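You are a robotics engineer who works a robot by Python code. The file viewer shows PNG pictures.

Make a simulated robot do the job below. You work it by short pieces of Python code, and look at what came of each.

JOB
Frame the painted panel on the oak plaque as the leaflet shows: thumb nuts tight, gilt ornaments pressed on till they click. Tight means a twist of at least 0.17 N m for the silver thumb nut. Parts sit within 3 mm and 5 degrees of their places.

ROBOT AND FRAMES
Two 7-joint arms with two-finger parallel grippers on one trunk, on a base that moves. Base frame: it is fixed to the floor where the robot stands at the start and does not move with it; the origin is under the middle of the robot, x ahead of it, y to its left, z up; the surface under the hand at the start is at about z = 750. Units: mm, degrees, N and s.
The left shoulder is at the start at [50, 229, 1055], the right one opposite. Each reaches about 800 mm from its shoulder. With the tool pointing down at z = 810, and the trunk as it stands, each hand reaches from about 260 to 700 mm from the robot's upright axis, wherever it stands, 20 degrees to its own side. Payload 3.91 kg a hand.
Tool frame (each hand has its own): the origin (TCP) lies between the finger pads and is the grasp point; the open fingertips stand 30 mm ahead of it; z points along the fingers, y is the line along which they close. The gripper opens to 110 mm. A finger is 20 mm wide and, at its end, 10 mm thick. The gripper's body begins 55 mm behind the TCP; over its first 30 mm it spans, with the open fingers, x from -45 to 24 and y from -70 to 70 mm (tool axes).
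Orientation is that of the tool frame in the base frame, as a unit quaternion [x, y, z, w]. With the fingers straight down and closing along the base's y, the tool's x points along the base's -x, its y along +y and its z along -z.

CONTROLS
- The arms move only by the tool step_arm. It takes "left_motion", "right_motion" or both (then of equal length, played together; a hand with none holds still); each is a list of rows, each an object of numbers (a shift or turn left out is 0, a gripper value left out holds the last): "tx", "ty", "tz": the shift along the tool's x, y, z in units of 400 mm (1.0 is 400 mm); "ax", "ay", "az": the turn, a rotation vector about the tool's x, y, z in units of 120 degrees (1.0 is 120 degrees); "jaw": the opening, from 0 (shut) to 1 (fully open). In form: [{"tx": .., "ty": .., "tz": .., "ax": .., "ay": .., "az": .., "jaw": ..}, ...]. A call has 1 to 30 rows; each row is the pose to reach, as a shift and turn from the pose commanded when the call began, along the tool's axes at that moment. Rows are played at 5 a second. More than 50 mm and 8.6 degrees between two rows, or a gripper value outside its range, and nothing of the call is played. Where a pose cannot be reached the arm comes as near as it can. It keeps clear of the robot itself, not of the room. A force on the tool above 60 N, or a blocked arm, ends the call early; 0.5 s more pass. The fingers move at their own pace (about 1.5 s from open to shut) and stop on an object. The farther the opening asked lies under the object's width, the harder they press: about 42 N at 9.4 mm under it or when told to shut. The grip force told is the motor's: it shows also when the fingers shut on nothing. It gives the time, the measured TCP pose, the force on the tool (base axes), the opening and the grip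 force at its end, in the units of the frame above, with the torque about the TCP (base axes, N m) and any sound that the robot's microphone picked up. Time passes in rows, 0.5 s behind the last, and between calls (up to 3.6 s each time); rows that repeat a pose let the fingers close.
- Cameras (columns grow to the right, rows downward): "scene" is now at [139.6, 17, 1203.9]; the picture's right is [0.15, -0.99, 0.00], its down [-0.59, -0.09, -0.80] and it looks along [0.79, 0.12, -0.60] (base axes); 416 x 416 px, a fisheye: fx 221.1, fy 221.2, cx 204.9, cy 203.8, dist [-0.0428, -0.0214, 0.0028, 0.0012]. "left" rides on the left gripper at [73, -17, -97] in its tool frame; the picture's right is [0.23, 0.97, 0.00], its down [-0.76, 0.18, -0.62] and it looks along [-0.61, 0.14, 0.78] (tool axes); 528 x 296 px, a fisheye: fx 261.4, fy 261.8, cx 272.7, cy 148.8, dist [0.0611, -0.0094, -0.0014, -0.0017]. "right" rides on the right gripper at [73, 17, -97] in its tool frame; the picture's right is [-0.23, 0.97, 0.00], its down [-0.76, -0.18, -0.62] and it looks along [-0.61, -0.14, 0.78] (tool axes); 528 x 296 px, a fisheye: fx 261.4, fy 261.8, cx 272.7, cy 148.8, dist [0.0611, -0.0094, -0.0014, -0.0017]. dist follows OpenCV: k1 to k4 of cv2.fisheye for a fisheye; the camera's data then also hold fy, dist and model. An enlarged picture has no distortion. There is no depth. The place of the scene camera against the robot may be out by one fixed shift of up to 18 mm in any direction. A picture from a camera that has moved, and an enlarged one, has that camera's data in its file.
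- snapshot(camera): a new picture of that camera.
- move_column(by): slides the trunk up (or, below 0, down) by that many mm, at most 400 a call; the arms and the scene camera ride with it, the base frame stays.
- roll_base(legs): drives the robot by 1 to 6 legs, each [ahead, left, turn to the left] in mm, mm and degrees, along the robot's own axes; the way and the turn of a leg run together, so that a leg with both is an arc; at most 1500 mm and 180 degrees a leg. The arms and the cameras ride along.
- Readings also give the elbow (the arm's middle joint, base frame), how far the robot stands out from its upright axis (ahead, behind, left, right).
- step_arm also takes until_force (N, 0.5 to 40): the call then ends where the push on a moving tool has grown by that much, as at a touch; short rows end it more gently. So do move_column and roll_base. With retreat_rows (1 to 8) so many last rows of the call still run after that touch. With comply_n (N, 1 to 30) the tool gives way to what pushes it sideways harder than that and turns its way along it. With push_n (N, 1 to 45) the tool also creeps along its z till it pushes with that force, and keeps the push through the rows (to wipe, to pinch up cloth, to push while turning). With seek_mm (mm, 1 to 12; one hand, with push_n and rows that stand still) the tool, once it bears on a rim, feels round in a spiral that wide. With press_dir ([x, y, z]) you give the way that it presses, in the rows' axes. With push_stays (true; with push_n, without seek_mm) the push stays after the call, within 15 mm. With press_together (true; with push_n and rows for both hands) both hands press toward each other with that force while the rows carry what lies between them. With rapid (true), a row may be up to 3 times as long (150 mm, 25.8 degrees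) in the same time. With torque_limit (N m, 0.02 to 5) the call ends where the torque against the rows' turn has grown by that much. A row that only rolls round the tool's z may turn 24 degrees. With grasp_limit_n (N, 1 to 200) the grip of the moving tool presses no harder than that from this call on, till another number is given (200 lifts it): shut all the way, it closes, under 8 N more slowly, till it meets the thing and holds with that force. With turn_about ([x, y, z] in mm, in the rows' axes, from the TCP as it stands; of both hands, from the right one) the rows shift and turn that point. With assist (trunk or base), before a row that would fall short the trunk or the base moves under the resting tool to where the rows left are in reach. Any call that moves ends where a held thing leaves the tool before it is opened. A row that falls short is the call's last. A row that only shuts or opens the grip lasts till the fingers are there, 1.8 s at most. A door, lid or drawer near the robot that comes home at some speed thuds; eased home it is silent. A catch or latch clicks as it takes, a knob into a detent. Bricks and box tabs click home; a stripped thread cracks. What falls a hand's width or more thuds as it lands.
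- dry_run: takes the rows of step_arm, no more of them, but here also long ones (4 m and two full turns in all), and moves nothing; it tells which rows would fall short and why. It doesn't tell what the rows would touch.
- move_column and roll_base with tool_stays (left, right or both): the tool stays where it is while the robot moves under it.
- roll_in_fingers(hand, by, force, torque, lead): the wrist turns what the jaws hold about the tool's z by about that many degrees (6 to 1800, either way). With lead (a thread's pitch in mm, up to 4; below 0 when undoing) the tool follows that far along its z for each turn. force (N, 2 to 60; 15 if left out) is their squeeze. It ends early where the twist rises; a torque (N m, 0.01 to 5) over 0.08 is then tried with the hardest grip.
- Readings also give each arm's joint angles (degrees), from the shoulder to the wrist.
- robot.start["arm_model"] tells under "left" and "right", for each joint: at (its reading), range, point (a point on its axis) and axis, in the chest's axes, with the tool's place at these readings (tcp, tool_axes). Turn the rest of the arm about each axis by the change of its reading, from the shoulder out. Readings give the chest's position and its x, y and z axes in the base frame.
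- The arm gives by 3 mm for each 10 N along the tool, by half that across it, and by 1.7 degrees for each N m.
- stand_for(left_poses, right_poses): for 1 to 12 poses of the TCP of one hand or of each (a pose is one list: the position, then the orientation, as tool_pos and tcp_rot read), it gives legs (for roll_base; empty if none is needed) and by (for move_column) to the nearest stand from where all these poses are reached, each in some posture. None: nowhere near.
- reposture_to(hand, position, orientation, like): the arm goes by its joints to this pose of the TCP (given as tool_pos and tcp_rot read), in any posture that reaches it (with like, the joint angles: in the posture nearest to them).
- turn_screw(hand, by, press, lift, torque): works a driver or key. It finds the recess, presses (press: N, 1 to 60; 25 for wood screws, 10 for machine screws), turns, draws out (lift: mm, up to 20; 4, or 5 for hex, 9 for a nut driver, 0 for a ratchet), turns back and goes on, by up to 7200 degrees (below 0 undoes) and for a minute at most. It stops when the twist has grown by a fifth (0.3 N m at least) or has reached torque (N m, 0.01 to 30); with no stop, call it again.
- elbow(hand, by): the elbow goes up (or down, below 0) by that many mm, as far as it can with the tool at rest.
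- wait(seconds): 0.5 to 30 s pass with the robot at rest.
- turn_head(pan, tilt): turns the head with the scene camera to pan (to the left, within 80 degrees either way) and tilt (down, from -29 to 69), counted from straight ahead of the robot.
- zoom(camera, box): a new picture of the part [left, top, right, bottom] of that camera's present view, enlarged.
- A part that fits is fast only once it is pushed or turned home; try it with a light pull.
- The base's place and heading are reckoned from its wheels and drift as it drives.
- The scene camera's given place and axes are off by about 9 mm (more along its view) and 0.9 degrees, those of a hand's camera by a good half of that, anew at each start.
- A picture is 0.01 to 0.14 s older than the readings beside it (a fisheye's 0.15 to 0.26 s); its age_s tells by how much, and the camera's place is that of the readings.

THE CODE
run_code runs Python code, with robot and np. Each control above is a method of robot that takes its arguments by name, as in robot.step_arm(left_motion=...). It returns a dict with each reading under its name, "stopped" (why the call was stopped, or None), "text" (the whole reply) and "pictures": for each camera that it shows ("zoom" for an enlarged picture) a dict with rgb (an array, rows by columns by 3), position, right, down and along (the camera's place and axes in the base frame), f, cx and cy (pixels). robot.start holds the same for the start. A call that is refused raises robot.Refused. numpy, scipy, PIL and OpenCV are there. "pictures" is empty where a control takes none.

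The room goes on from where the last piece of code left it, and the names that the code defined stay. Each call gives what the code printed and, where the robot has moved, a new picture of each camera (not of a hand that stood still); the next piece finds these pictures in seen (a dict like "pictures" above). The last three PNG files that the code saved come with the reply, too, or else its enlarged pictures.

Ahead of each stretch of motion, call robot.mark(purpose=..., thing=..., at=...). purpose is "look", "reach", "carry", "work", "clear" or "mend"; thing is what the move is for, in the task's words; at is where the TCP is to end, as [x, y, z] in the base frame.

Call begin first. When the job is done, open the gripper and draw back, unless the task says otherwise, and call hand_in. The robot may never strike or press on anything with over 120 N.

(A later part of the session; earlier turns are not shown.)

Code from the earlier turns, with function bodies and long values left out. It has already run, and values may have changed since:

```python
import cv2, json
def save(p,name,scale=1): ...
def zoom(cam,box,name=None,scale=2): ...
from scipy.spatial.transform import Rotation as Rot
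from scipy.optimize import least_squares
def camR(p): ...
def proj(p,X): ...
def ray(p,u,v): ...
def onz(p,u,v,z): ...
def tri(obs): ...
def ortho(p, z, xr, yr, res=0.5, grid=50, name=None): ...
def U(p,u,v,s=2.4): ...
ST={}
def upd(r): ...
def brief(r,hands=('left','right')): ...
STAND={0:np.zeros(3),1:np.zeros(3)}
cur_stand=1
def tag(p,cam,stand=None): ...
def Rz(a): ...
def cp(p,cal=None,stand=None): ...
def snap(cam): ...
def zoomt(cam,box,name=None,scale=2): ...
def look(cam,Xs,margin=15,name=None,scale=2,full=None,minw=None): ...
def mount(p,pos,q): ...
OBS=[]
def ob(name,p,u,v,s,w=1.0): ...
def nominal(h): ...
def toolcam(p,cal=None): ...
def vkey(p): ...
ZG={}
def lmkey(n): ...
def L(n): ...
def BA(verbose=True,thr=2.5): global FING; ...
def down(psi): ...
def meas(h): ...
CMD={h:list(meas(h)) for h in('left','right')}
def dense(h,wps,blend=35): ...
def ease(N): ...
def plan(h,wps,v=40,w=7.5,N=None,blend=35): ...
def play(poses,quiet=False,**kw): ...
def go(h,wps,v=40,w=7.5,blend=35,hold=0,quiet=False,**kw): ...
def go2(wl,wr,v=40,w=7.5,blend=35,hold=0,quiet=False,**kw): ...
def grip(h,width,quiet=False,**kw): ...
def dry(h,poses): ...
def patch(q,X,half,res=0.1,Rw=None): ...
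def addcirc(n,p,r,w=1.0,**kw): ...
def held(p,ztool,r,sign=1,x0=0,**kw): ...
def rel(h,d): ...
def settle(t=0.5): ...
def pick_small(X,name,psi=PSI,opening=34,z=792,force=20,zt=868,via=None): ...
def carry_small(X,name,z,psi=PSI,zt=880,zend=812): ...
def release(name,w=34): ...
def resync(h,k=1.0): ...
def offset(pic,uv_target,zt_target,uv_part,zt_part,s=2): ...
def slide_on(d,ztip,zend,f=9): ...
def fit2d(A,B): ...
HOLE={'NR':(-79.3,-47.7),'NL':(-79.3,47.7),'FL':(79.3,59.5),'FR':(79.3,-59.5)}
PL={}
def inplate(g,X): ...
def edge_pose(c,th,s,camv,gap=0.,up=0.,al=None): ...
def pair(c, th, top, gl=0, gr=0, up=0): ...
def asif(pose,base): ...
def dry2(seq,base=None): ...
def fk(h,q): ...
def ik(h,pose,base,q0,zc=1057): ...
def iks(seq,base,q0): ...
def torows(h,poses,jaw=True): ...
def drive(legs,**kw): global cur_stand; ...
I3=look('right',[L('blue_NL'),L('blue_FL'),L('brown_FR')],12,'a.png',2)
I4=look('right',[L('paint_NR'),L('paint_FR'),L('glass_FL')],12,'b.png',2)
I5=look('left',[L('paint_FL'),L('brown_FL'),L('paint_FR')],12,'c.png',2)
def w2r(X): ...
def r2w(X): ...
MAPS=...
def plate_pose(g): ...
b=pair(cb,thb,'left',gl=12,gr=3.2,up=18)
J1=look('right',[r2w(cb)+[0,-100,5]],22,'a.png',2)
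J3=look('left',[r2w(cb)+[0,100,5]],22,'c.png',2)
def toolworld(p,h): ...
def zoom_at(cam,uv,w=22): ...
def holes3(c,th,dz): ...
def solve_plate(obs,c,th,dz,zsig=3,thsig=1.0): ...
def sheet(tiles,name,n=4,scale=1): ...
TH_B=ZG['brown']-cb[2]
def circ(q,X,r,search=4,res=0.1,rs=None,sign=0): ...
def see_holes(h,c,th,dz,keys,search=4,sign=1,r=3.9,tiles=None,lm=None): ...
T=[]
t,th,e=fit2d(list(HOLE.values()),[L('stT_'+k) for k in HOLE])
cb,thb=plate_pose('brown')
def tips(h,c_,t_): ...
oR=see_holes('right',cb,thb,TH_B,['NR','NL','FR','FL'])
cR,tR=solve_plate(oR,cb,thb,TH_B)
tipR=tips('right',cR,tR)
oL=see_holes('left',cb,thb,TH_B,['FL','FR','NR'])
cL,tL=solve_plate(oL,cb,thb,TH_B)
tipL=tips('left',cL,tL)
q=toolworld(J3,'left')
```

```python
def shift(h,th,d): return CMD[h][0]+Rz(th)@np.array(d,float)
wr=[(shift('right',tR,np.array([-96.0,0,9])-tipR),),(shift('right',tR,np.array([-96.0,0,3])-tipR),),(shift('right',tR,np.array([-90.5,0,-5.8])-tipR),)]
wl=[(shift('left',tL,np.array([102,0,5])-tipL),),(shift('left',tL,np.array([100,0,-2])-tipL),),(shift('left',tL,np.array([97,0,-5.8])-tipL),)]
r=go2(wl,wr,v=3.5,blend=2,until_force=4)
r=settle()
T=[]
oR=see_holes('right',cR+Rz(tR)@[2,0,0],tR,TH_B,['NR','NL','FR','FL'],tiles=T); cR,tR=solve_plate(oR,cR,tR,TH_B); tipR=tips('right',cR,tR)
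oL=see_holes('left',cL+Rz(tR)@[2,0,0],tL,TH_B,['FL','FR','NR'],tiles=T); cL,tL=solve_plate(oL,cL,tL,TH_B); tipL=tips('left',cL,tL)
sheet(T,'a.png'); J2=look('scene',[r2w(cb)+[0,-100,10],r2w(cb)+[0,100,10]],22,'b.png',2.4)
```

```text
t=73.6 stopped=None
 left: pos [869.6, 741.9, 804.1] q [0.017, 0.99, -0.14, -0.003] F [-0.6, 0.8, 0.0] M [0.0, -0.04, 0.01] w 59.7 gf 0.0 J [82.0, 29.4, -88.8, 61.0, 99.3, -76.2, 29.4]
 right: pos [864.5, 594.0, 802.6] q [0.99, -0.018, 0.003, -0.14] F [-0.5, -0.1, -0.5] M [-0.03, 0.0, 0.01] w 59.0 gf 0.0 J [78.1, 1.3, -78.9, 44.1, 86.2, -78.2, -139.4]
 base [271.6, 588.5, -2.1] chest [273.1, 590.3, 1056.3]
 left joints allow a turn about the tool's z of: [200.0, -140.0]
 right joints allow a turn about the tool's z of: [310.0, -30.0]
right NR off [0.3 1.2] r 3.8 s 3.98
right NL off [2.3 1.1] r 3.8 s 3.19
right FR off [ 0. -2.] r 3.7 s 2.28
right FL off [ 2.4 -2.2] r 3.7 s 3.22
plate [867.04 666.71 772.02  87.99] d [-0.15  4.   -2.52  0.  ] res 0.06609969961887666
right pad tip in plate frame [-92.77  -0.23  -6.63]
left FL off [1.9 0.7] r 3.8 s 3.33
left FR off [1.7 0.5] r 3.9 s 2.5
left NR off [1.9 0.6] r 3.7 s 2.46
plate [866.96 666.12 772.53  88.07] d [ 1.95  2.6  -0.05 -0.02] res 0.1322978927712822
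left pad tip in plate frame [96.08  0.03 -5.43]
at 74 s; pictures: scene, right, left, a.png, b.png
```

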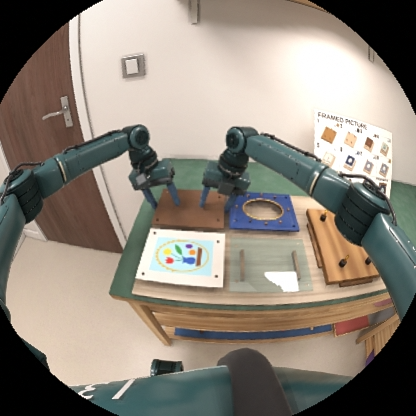

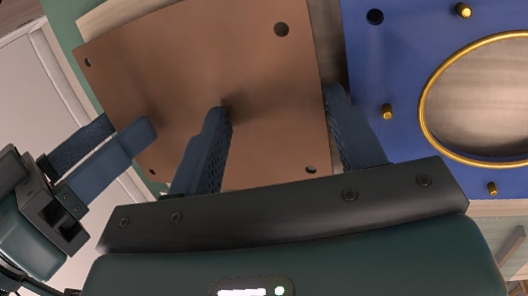

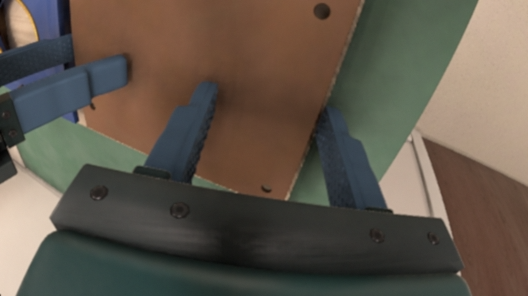

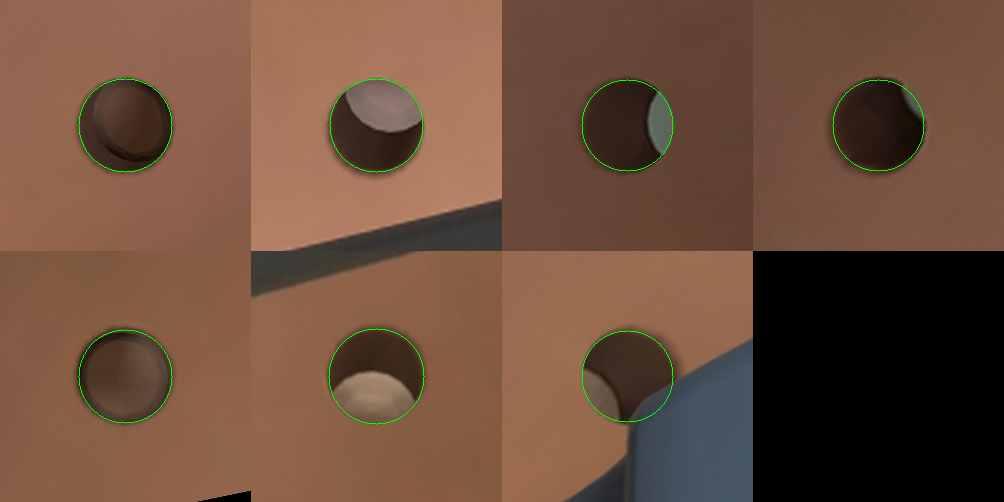

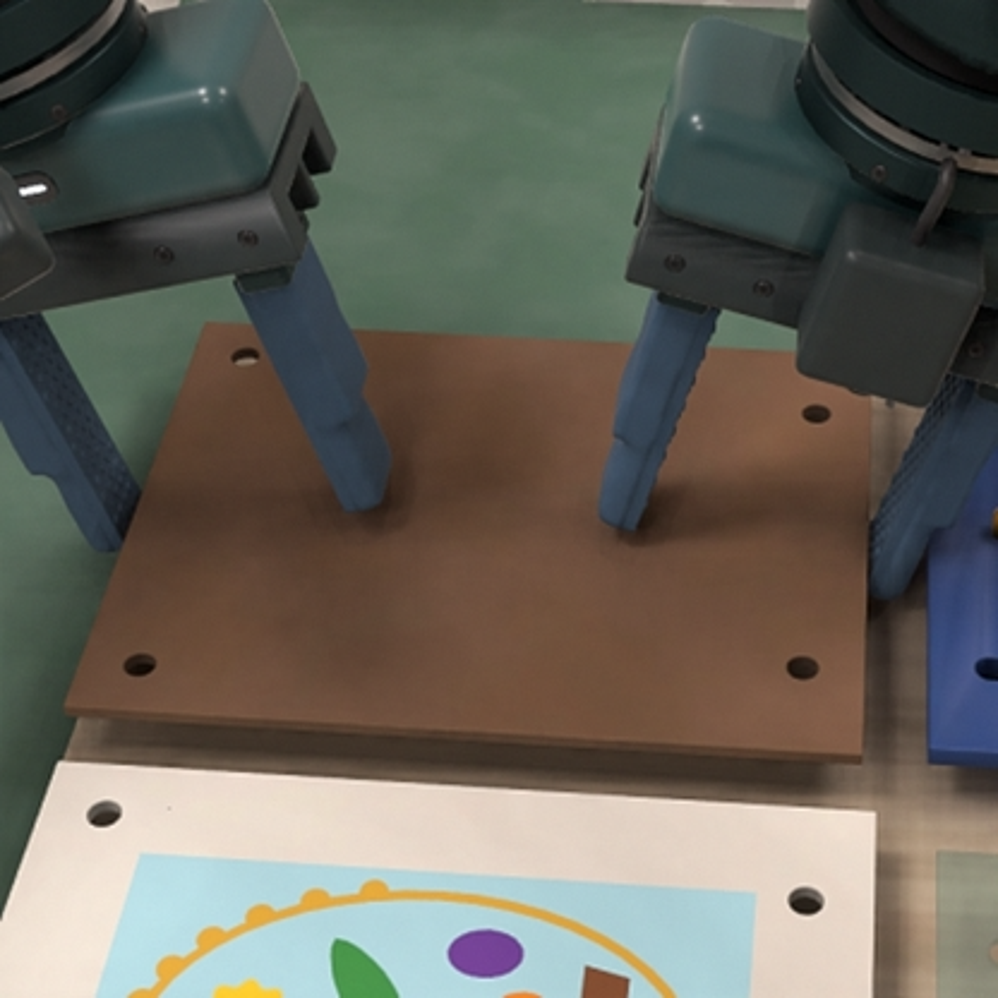

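```python
def both(path,mid,force=10,quiet=False,**kw):
    """path: list of (shift in base axes, yaw in degrees) of the held middle point"""
    m={}
    for h in('left','right'):
        Q=CMD[h][1]; m[h+'_motion']=[dict(zip(('tx','ty','tz','ax','ay','az'),map(float,np.r_[Q.inv().apply(np.array(d,float))/400,Q.inv().apply([0,0,a])/120]))) for d,a in path]
    ta=[float(x) for x in CMD['right'][1].inv().apply(np.array(mid)-meas('right')[0])]
    if force: kw.update(push_n=force,press_together=True)
    r=upd(robot.step_arm(**m,turn_about=ta,**kw))
    for h in CMD: resync(h)
    if not quiet: brief(r)
    return r
mid=cR+[0,0,2]
robot.mark(purpose='reach',thing='brown backing board',at=[864,596,803])
r=both([([0,0,0],0)]*6,mid,10)
print(r['text'][-400:])
```

```text
t=75.6 stopped=None
 left: pos [867.6, 738.0, 802.9] q [0.014, 0.991, -0.132, -0.003] F [0.5, 10.1, -0.8] M [0.28, -0.04, -0.03] w 60.9 gf 5.0 J [82.1, 28.7, -89.0, 61.0, 98.5, -76.4, 30.4]
 right: pos [864.9, 595.5, 801.6] q [0.991, -0.021, 0.002, -0.132] F [-2.1, -9.6, -0.7] M [-0.28, 0.05, 0.03] w 60.1 gf 5.3 J [78.4, -0.3, -79.0, 41.8, 85.8, -78.6, -139.6]
 base [271.6, 588.5, -2.1] chest [273.1, 590.3, 1056.3]
 left joints allow a turn about the tool's z of: [200.0, -140.0]
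 right joints allow a turn about the tool's z of: [310.0, -30.0]
left joints allow a turn about the tool's z of: [200.0, -140.0]
right joints allow a turn about the tool's z of: [310.0, -30.0]
trunk travel left (down, up): [-276.0, 227.0]
robot x, y, heading: [271.6, 588.5, -2.1]
stands out: [693.0, 295.0, 422.0, 295.0]
chest position: [273.1, 590.3, 1056.3]
chest axes: [[0.9994, -0.0335, 0.0], [0.0335, 0.9994, 0.0], [0.0, 0.0, 1.0]]
head pan, tilt: [4.1, 42.1]
at 76 s; pictures: scene, right, left
```

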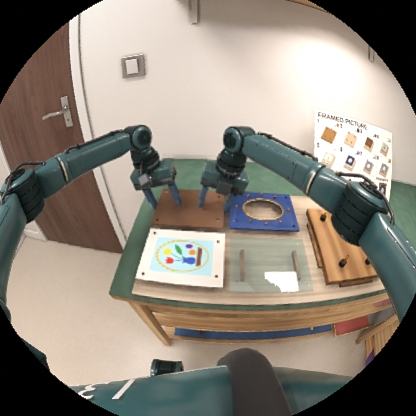

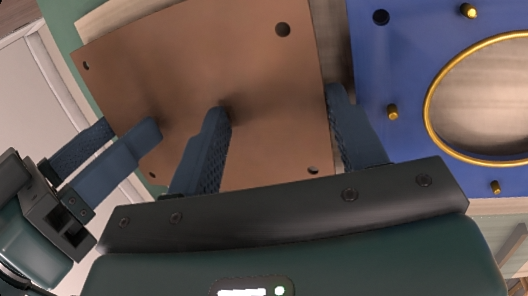

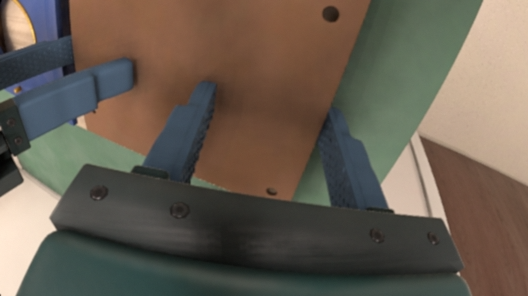

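```python
CMD['left'][1]=b['left'][1]; CMD['right'][1]=b['right'][1]
def both(path,mid,force=10,quiet=False,**kw):
    m={}
    for h in('left','right'):
        Q=CMD[h][1]; m[h+'_motion']=[dict(zip(('tx','ty','tz','ax','ay','az'),map(float,np.r_[Q.inv().apply(np.array(d,float))/400,Q.inv().apply([0,0,a])/120]))) for d,a in path]
    ta=[float(x) for x in CMD['right'][1].inv().apply(np.array(mid)-meas('right')[0])]
    if force: kw.update(push_n=force,press_together=True)
    old={h:meas(h)[1] for h in CMD}
    r=upd(robot.step_arm(**m,turn_about=ta,**kw))
    for h in CMD:
        a=path[-1][1] if not r['stopped'] else np.degrees((meas(h)[1]*old[h].inv()).as_rotvec()[2])
        Q=Rot.from_euler('z',a,degrees=True)*CMD[h][1]; resync(h); CMD[h][1]=Q
    if not quiet: brief(r)
    return r
def midpoint():
    (a,Ra),(b_,Rb)=meas('left'),meas('right'); return (a+b_)/2-[0,0,29.5]
def line(d,a=0,N=6): return [(np.array(d,float)*s,a*s) for s in ease(N)[0]]
robot.mark(purpose='carry',thing='brown backing board',at=[675,233,826])
r=both(line([0,0,25],0,5),midpoint(),10)
r=settle(); brief(r)
T=[]
c0=midpoint()
oR=see_holes('right',c0,tR,TH_B,['NR','NL','FR','FL'],tiles=T); cR,tR=solve_plate(oR,c0,tR,TH_B); tipR=tips('right',cR,tR)
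oL=see_holes('left',c0,tL,TH_B,['FL','FR'],tiles=T); cL,tL=solve_plate(oL,c0,tL,TH_B); tipL=tips('left',cL,tL)
sheet(T,'a.png'); J2=look('scene',[r2w(c0)+[0,-100,0],r2w(c0)+[0,100,0]],22,'b.png',2.4)
```

```text
t=76.9 stopped=None
 left: pos [869.0, 739.3, 827.2] q [0.014, 0.991, -0.131, -0.004] F [0.2, 10.6, -0.6] M [0.26, -0.01, -0.05] w 60.9 gf 4.5 J [84.1, 29.1, -87.9, 61.7, 98.8, -79.0, 31.3]
 right: pos [864.9, 595.7, 825.7] q [0.991, -0.021, 0.002, -0.132] F [0.3, -8.7, 0.1] M [-0.29, 0.02, 0.07] w 60.2 gf 4.9 J [80.4, 0.3, -77.9, 43.6, 86.0, -81.0, -138.2]
 base [271.6, 588.5, -2.1] chest [273.1, 590.3, 1056.3]
 left joints allow a turn about the tool's z of: [200.0, -140.0]
 right joints allow a turn about the tool's z of: [310.0, -30.0]
t=77.4 stopped=None
 left: pos [869.1, 739.3, 827.3] q [0.014, 0.991, -0.131, -0.004] F [-0.1, 10.6, 0.3] M [0.27, 0.0, -0.01] w 60.9 gf 4.8 J [84.1, 29.1, -87.9, 61.7, 98.9, -79.0, 31.3]
 right: pos [864.9, 595.7, 825.8] q [0.991, -0.021, 0.002, -0.132] F [-0.9, -10.2, 0.3] M [-0.26, -0.02, 0.05] w 60.2 gf 5.0 J [80.4, 0.3, -77.9, 43.6, 86.0, -81.0, -138.2]
 base [271.6, 588.5, -2.1] chest [273.1, 590.3, 1056.3]
right NR off [ 0.2 -1.1] r 3.8 s 3.17
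right NL off [ 0.7 -1.1] r 3.8 s 2.4
right FR off [ 0.  -2.4] r 3.8 s 2.18
right FL off [ 0.8 -2.4] r 3.8 s 2.86
plate [866.91 666.64 796.12  88.  ] d [-0.09 -0.86 -0.93  0.02] res 0.11320466925369524
right pad tip in plate frame [-92.16  -0.25  -7.15]
left FL off [-0.5  0.9] r 4.0 s 2.4
left FR off [-1.   0.9] r 3.9 s 2.05
plate [866.54 668.38 796.53  88.06] d [-0.46  0.88 -0.52 -0.01] res 0.0033111913864738497
left pad tip in plate frame [92.57  0.1  -6.11]
at 77 s; pictures: scene, right, left, a.png, b.png
```

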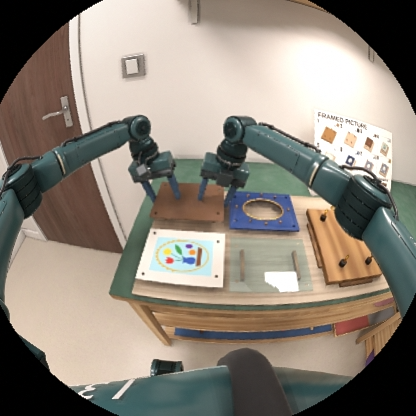

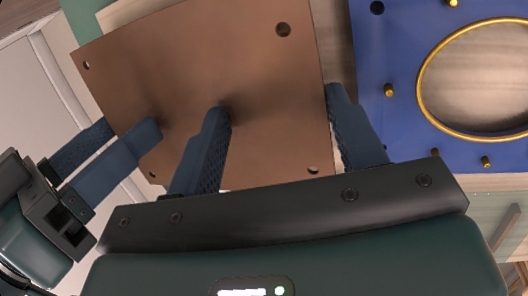

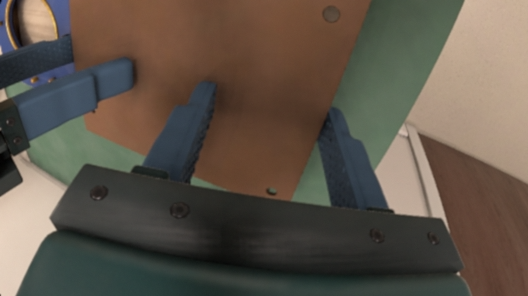

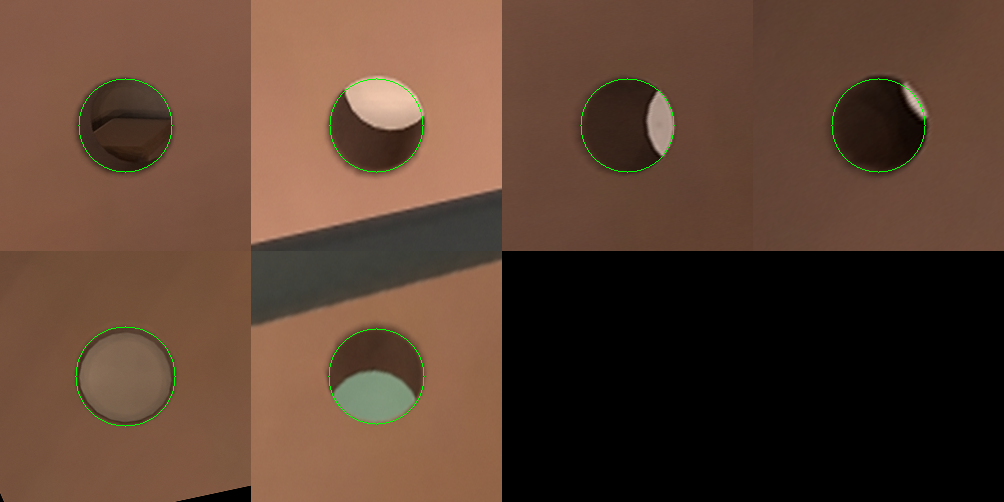

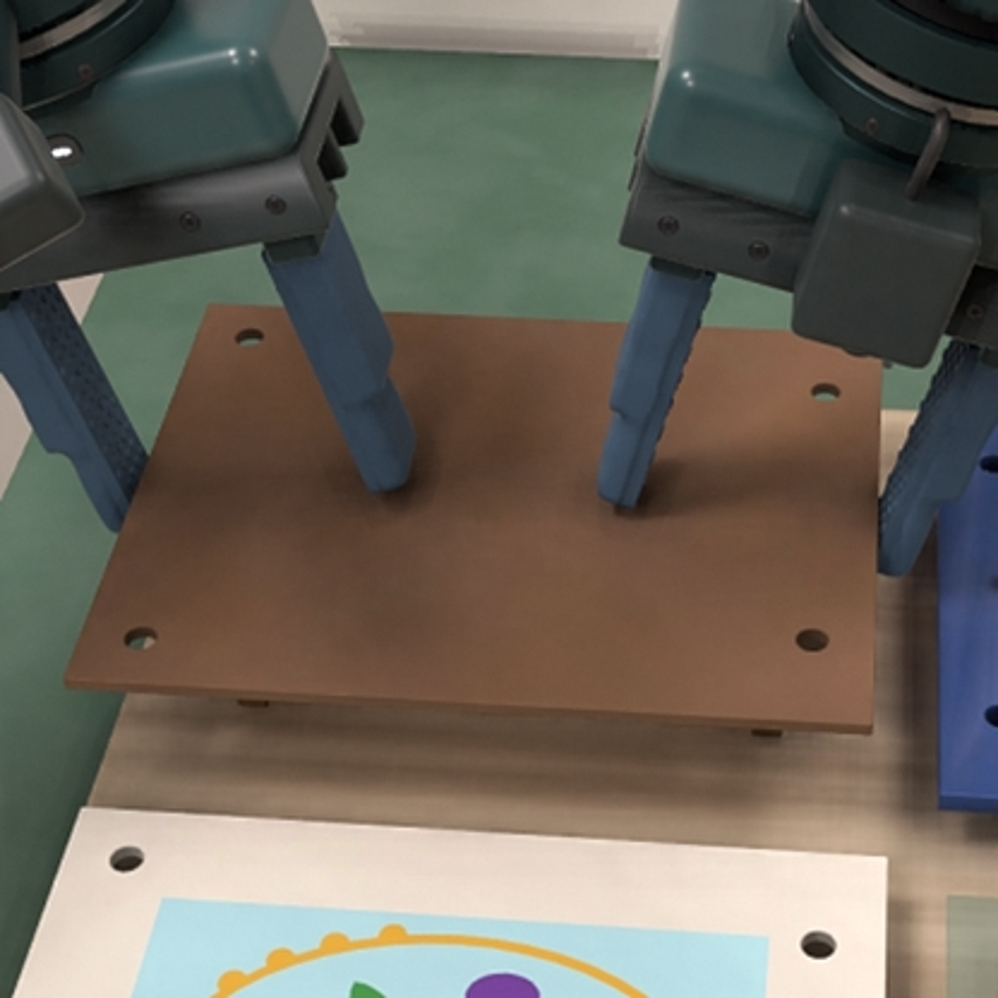

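```python
def rel_base(a,l,z):
    bx,by,bh=ST['robot x, y, heading']; return Rz(bh)@[a,l,0]+[bx,by,z]
c0=(cR+cL)/2; tgt=rel_base(484,80,845); D=tgt-c0; print(c0,tgt)
def swing(D,a,N=22):
    s=ease(N)[0]; return [(np.array([D[0]*k,D[1]*k,D[2]*(1-(1-min(1,k*1.6))**2)]),a*k) for k in s]
path=swing(D,-90.05)
m={}
for h in('left','right'):
    Q=CMD[h][1]; m[h+'_motion']=[dict(zip(('tx','ty','tz','ax','ay','az'),map(float,np.r_[Q.inv().apply(d)/400,Q.inv().apply([0,0,a])/120]))) for d,a in path]
try:
    t=robot.dry_run(**m,turn_about=[float(x) for x in CMD['right'][1].inv().apply(c0-meas('right')[0])])['text']
except Exception as e: t='err '+str(e)
print(t)
if t.startswith('every'):
    r=both(path,c0,10)
```

```text
[866.73 667.51 796.32] [758.21 650.71 845.  ]
every row is in reach
t=82.2 stopped=None
 left: pos [822.9, 655.5, 877.8] q [0.71, 0.692, -0.091, -0.093] F [10.6, -0.2, -0.9] M [0.01, -0.33, -0.01] w 61.2 gf 5.0 J [88.2, 10.8, -84.8, 52.3, 95.8, -103.8, -46.8]
 right: pos [679.8, 659.0, 877.1] q [-0.691, 0.711, -0.094, 0.089] F [-10.7, 0.3, 0.4] M [-0.01, 0.3, 0.02] w 60.2 gf 5.2 J [79.8, 0.7, -79.7, 96.3, 65.6, -101.8, 0.4]
 base [271.6, 588.5, -2.1] chest [273.1, 590.3, 1056.3]
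 left joints allow a turn about the tool's z of: [120.0, -220.0]
 right joints allow a turn about the tool's z of: [180.0, -170.0]
at 82 s; pictures: scene, right, left
```

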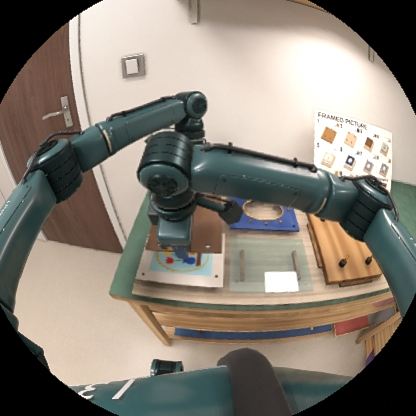

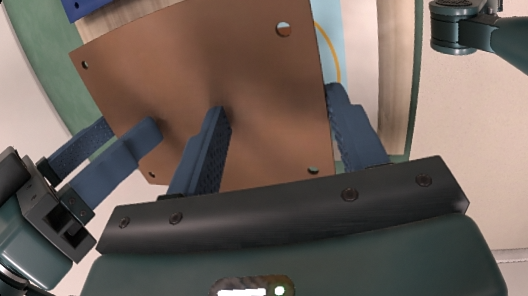

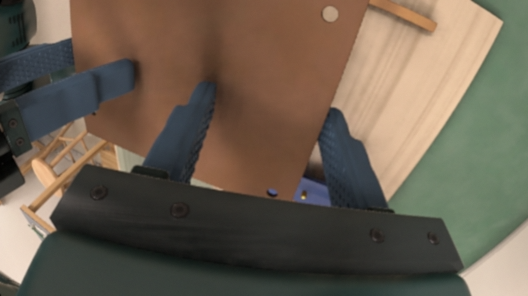

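```python
def leg_to(Xr,mid):
    bh=ST['robot x, y, heading'][2]; d=Rz(-bh)@(np.r_[Xr[:2],0]-np.r_[mid[:2],0]); return d
CS=np.array([742.88,230.45]); THS=-2.07
d=leg_to(w2r([*CS,0]),midpoint()); print(d)
r=drive([[0,float(d[1]),0]])
r=settle(); brief(r)
for h in CMD: Q=CMD[h][1]; resync(h); CMD[h][1]=Q
print(midpoint(),w2r([*CS,0]))
```

```text
[   7.27 -432.24    0.  ]
t=86.4 stopped=None
 left: pos [811.2, 240.4, 877.6] q [0.708, 0.693, -0.092, -0.094] F [11.2, -0.5, -0.8] M [0.02, -0.25, 0.01] w 61.2 gf 5.2 J [88.2, 10.7, -84.8, 52.2, 95.8, -104.0, -47.1]
 right: pos [669.2, 242.1, 875.8] q [-0.695, 0.708, -0.093, 0.09] F [-10.6, 0.5, -0.5] M [-0.01, 0.29, 0.03] w 60.2 gf 5.4 J [79.7, 0.8, -79.6, 96.3, 65.6, -101.7, 0.4]
 base [265.5, 170.6, -1.3] chest [262.4, 169.9, 1056.3]
{'left': array([814.15, 245.3 , 877.66]), 'right': array([674.4 , 246.77, 876.59])}
t=86.9 stopped=None
 left: pos [811.2, 240.6, 877.6] q [0.709, 0.693, -0.093, -0.094] F [11.0, -0.5, -1.0] M [0.03, -0.3, 0.02] w 61.2 gf 5.4 J [88.2, 10.7, -84.7, 52.2, 95.8, -104.0, -47.1]
 right: pos [669.2, 242.3, 875.8] q [-0.695, 0.708, -0.093, 0.09] F [-11.0, -0.1, -0.9] M [0.01, 0.31, -0.01] w 60.2 gf 5.0 J [79.8, 0.8, -79.7, 96.3, 65.6, -101.8, 0.4]
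 base [265.5, 170.9, -1.3] chest [262.4, 170.2, 1056.3]
[740.2  241.45 847.2 ] [742.78 225.03   0.  ]
at 87 s; pictures: scene, right, left
```

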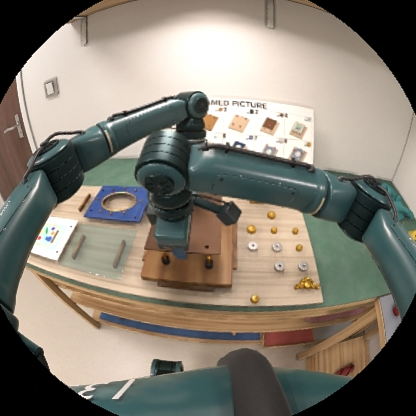

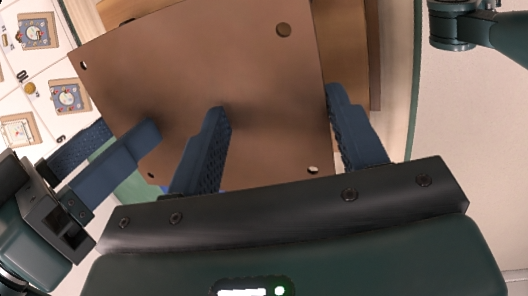

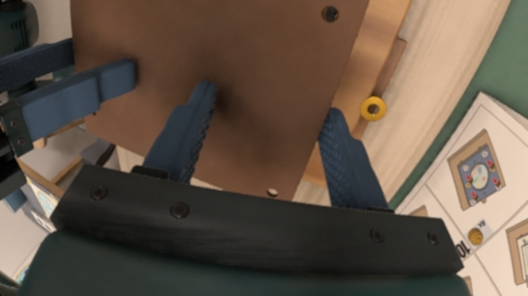

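```python
K1=zoomt('scene',[140,215,240,295],'a.png',2.4)
K2=zoomt('scene',[238,205,322,290],'b.png',2.4)
K3=zoomt('scene',[75,180,150,225],'c.png',2.4)
K4=zoom_at('left',(373,108),40)
for n,p in (('stT_NR',K1),('stT_NL',K1),('nut_1',K2),('nut_4',K2),('blue_NR',K3),('blue_FL',K3)): print(n,proj(cp(p),L(n))[0]*2.4+.7)
```

```text
stT_NR [741.23 478.38]
stT_NL [312.45 445.2 ]
nut_1 [485.36 639.81]
nut_4 [761.83 661.44]
blue_NR [877.22 671.8 ]
blue_FL [459.1  369.78]
at 87 s; pictures: a.png, b.png, c.png
```

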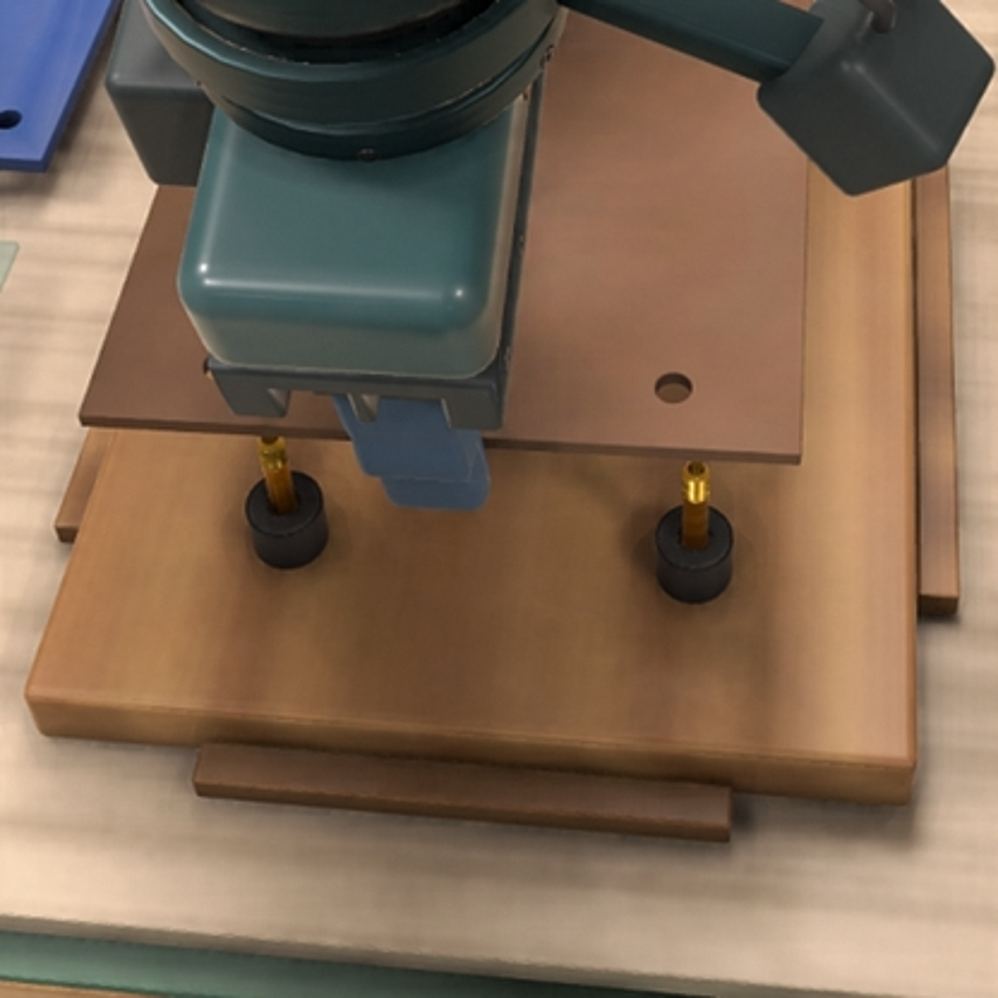

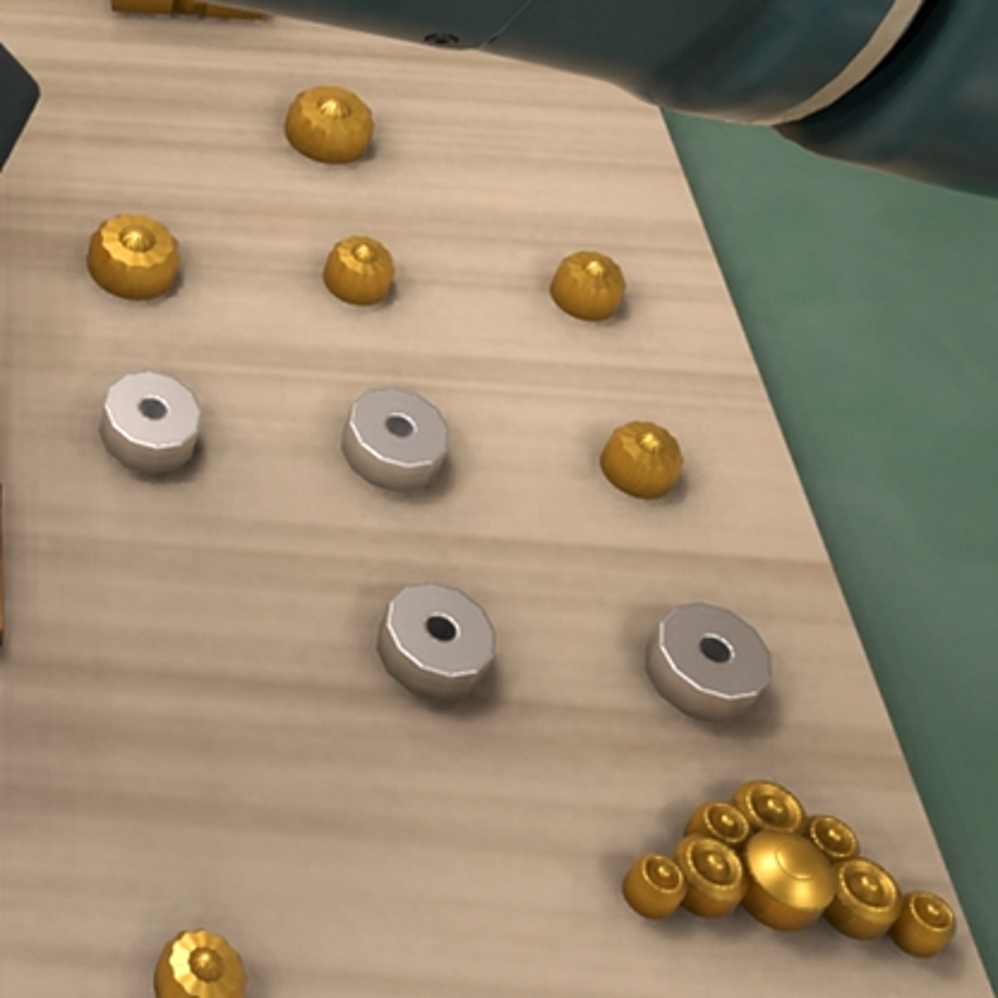

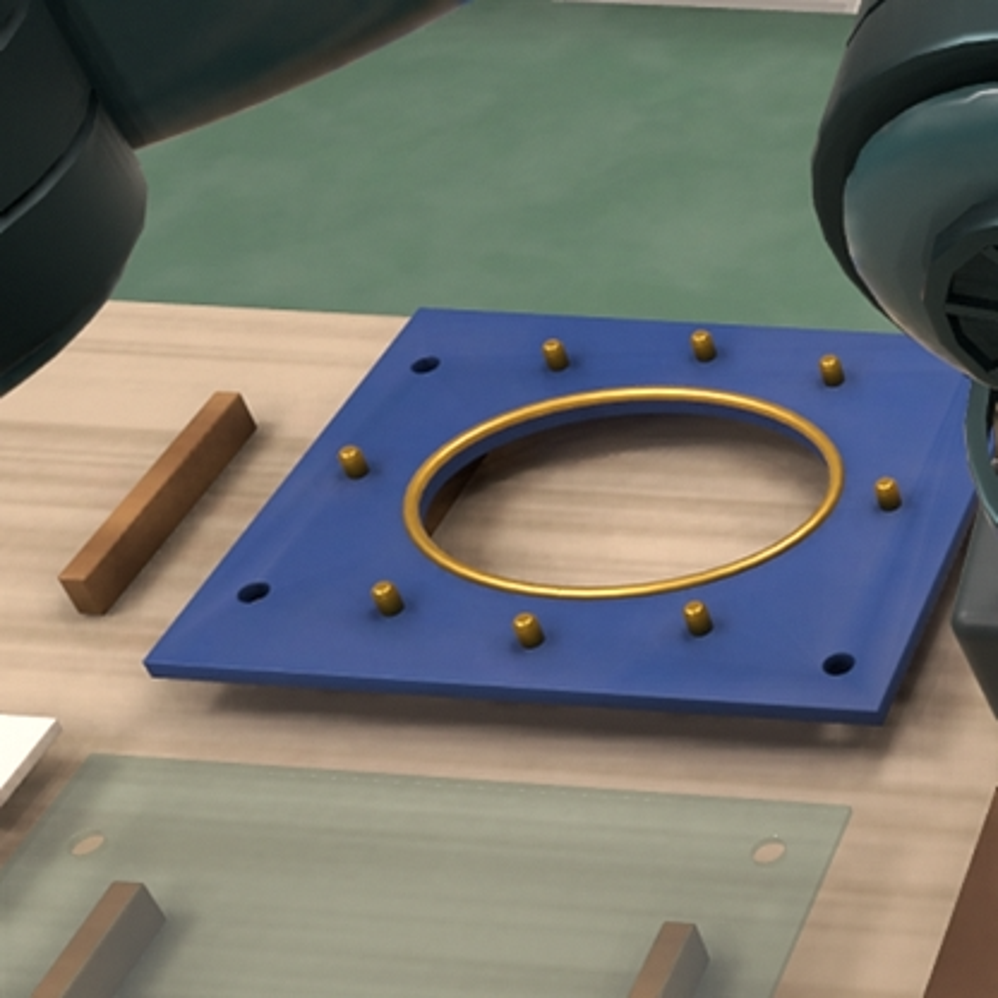

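```python
def register(obs,zfree=False):
    def f(x):
        st=dict(STAND); st[cur_stand]=x; e=[]
        for n,p,u,v in obs:
            q=cp(p,None,st); X=L(n) if isinstance(n,str) else np.array(n); e+=list((proj(q,X)[0]-[u,v])*np.linalg.norm(X-q['position'])/q['f'])
        return np.array(e)
    s=least_squares(f,STAND[cur_stand],loss='soft_l1'); STAND[cur_stand]=s.x; print('stand',s.x,'res',s.fun.reshape(-1,2).round(1).tolist())
def O(n,p,u,v,s): return (n,p,(u+.5)/s-.5,(v+.5)/s-.5)
Y,rr,s=circ(cp(K4),L('ring'),5.0,search=14,rs=np.arange(4.6,5.6,.1)); print(Y-L('ring'),rr,s)
obs=[O('stT_NR',K1,695,468,2.4),O('nut_1',K2,440,627,2.4),O('nut_2',K2,152,407,2.4),O('nut_3',K2,398,425,2.4),O('nut_4',K2,714,649,2.4),O('blue_NR',K3,838,664,2.4),O('blue_NL',K3,253,592,2.4),O('blue_FL',K3,425,365,2.4),O('glass_FR',K3,769,851,2.4),O('glass_FL',K3,88,844,2.4),('ring',K4,*proj(cp(K4),Y)[0])]
register(obs)
c0=midpoint(); T=[]
oR=see_holes('right',c0,-1.5,TH_B,['NR','NL','FR','FL'],tiles=T); cR,tR=solve_plate(oR,c0,-1.5,TH_B); tipR=tips('right',cR,tR)
oL=see_holes('left',c0,-1.5,TH_B,['FL','FR'],tiles=T); cL,tL=solve_plate(oL,c0,-1.5,TH_B); tipL=tips('left',cL,tL)
sheet(T,'a.png')
print('target',w2r([*CS,0]),THS-STAND[cur_stand][2])
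zt=(cR[2]+cL[2])/2+TH_B
print('scene NR hole',onz(*U(cp(K1),673,387),zt),'stud',L('stT_NR'),'corners',onz(*U(cp(K1),800,453),zt),onz(*U(cp(K1),80,414),zt))
```

```text
[3.  9.7 0. ] 4.999999999999998 2.943922
stand [-2.14 -3.1  -0.2 ] res [[0.2, -0.2], [-0.3, 0.0], [-0.1, 0.3], [-0.1, 0.0], [-0.2, -0.3], [0.2, 0.1], [0.1, 0.2], [0.3, 0.0], [0.2, 0.1], [0.2, -0.1], [-0.3, -1.0]]
right NR off [ 0.1 -0.8] r 3.9 s 3.17
right NL off [-1.1 -1.6] r 3.8 s 2.19
right FR off [1.8 0.7] r 3.8 s 2.64
right FL off [-1.6  0.2] r 3.8 s 3.2
plate [739.79 241.06 847.55  -0.82] d [-0.41 -0.39  0.35  0.68] res 0.6611276185042009
right pad tip in plate frame [-92.     0.26  -8.47]
left FL off [-0.4  0.9] r 3.9 s 2.8
left FR off [0.8 0.1] r 3.9 s 2.21
plate [740.41 241.63 848.    -0.93] d [0.21 0.18 0.8  0.57] res 0.008471578617721095
left pad tip in plate frame [92.46 -0.08 -7.37]
target [745.07 235.22   0.  ] -1.872224802239493
scene NR hole [657.89 190.55 851.97] stud [661.78 185.55 818.52] corners [642.91 164.17 851.97] [644.54 311.95 851.97]
at 87 s; pictures: a.png
```

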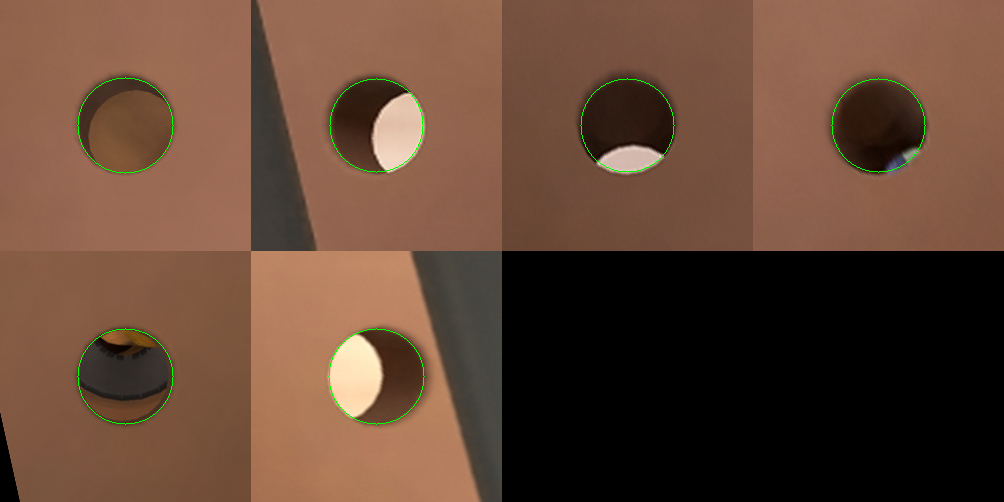

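```python
def solve6(obs,c,th,dz):
    def f(x):
        R=Rot.from_euler('ZYX',[x[3],x[4],x[5]],degrees=True); e=[]
        for k,q,uv in obs:
            X=x[:3]+R.apply([*HOLE[k],dz]); e+=list((proj(q,X)[0]-uv)*np.linalg.norm(X-q['position'])/q['f']/0.2)
        return np.r_[e,(x[2]-c[2])/5,(x[3]-th)/3,x[4]/2,x[5]/3]
    s=least_squares(f,np.r_[c,th,0,0]); print('plate6 xyz yaw pitch roll',s.x,'res',np.abs(s.fun[:-4]).max()*0.2); return s.x
x6=solve6(oR,cR,tR,TH_B); solve6(oL,cL,tL,TH_B)
```

```text
plate6 xyz yaw pitch roll [739.77 241.25 847.3   -0.97  -0.17  -0.69] res 0.021186081501408344
plate6 xyz yaw pitch roll [740.41 241.62 848.01  -0.92  -0.    -0.  ] res 1.7719506614670653e-05
at 87 s; pictures: none, as the robot has not moved
```

```python
c0=(cR+cL)/2
r=both(line([4.8,-6.2,822.5-c0[2]],-0.92,5),c0,10,quiet=True)
r=settle(); brief(r)
def thru(c0,th,dz,spec,name='a.png',sign=1):
    """hole and stud tip on the plane of the stud tips, as seen from each hand"""
    T=[]; res={}
    for h,keys in spec.items():
        o=see_holes(h,c0,th,dz,keys,sign=sign); 
        x=solve6(o,c0,th,dz) if len(keys)>2 else np.r_[np.hstack(solve_plate(o,c0,th,dz)),0,0]
        R=Rot.from_euler('ZYX',x[3:],degrees=True); k,q,uv=o[0]
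        X=x[:3]+R.apply([*HOLE[k],0]); X[2]=ZG['stT']; res[h]=(x,q,X)
        im,d=patch(q,X,8,0.032); im=(255*(im/255.)**0.7).astype(np.uint8); cv2.drawMarker(im,(250,250),(0,255,0),cv2.MARKER_CROSS,14,1); cv2.circle(im,(250,250),int(2/0.032),(0,255,0),1); T.append(im)
    sheet(T,name,2); return res
res=thru(midpoint(),-1.87,TH_B,{'right':['NR','NL','FR','FL'],'left':['FL','FR']})
K1=look('scene',[L('stT_NR')],25,'b.png',2)
```

```text
t=88.7 stopped=None
 left: pos [816.1, 232.1, 851.9] q [0.715, 0.686, -0.092, -0.097] F [10.0, -0.5, -1.1] M [-0.03, -0.27, 0.01] w 60.7 gf 4.7 J [86.0, 8.1, -85.5, 48.3, 94.1, -102.1, -49.8]
 right: pos [674.1, 236.0, 850.8] q [-0.689, 0.713, -0.095, 0.092] F [-9.3, 0.8, -0.5] M [0.03, 0.25, 0.0] w 60.5 gf 4.7 J [77.4, 2.1, -81.9, 96.7, 62.7, -99.4, 0.9]
 base [265.5, 170.8, -1.3] chest [262.4, 170.1, 1056.3]
right NR off [0.1 0. ] r 3.9 s 2.9
right NL off [-0.4 -0.5] r 3.8 s 2.32
right FR off [1.7 0.3] r 3.9 s 2.41
right FL off [-0.6  0. ] r 3.8 s 3.1
plate6 xyz yaw pitch roll [744.92 234.03 822.15  -1.75  -0.11  -0.61] res 0.00875043744886022
left FL off [0.2 0.5] r 3.7 s 3.84
left FR off [ 0.  -0.1] r 3.9 s 2.06
plate [745.24 234.73 822.48  -1.95] d [ 0.14  0.68  0.63 -0.08] res 0.0033826690315465605
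at 89 s; pictures: scene, right, left, a.png, b.png
```

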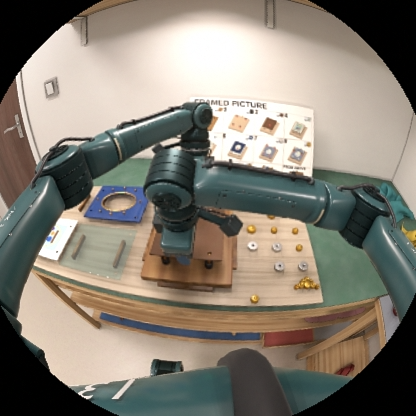

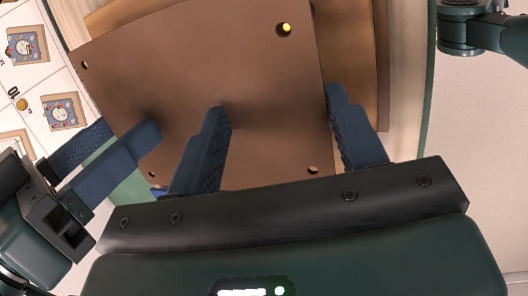

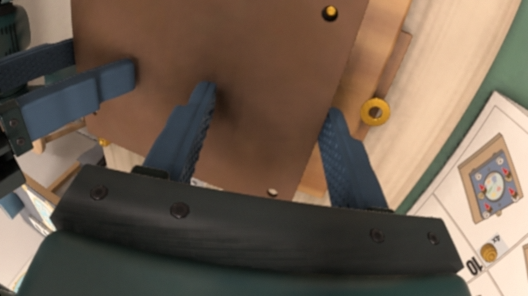

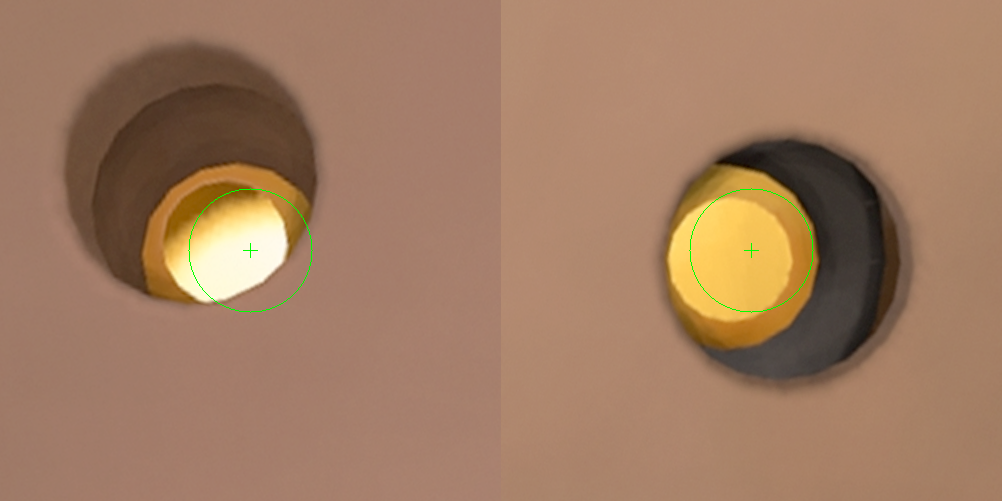

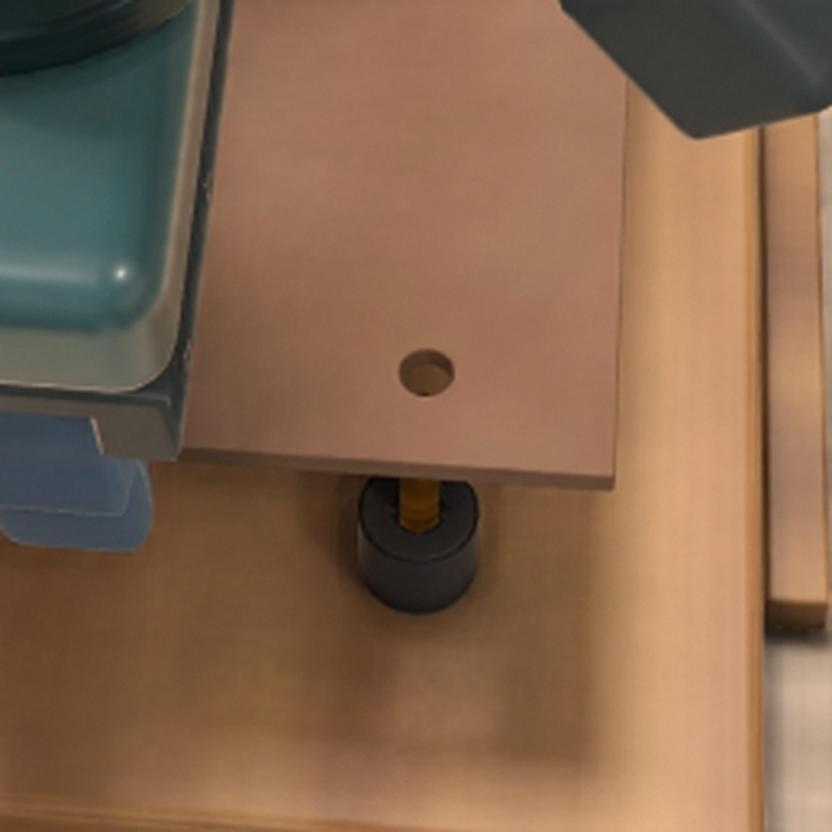

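```python
def lower(dxy,dz,yaw=0,step=3.5,first=1.5):
    zs=[-first]; 
    while zs[-1]-step>dz: zs.append(zs[-1]-step)
    zs.append(dz)
    return [([dxy[0],dxy[1],0],yaw)]+[([dxy[0],dxy[1],z],yaw) for z in zs]
r=both(lower((0,0.7),794.3-822.3),midpoint(),10,until_force=6)
print(midpoint())
K1=look('scene',[L('stT_NR'),L('stT_NL')],30,'b.png',2)
```

```text
t=91.2 stopped=None
 left: pos [816.4, 233.7, 825.4] q [0.715, 0.687, -0.092, -0.095] F [10.1, -0.9, -0.7] M [-0.05, -0.33, 0.03] w 61.0 gf 4.7 J [83.3, 7.9, -85.9, 47.5, 92.5, -99.7, -50.7]
 right: pos [674.7, 236.7, 822.4] q [-0.689, 0.713, -0.095, 0.092] F [-10.6, 0.0, -1.1] M [0.06, 0.26, 0.04] w 60.6 gf 5.2 J [74.8, 2.3, -84.3, 95.7, 60.0, -96.7, 0.8]
 base [265.5, 170.8, -1.3] chest [262.4, 170.1, 1056.3]
 left joints allow a turn about the tool's z of: [120.0, -220.0]
 right joints allow a turn about the tool's z of: [190.0, -180.0]
[745.55 235.2  794.4 ]
at 91 s; pictures: scene, right, left, b.png
```

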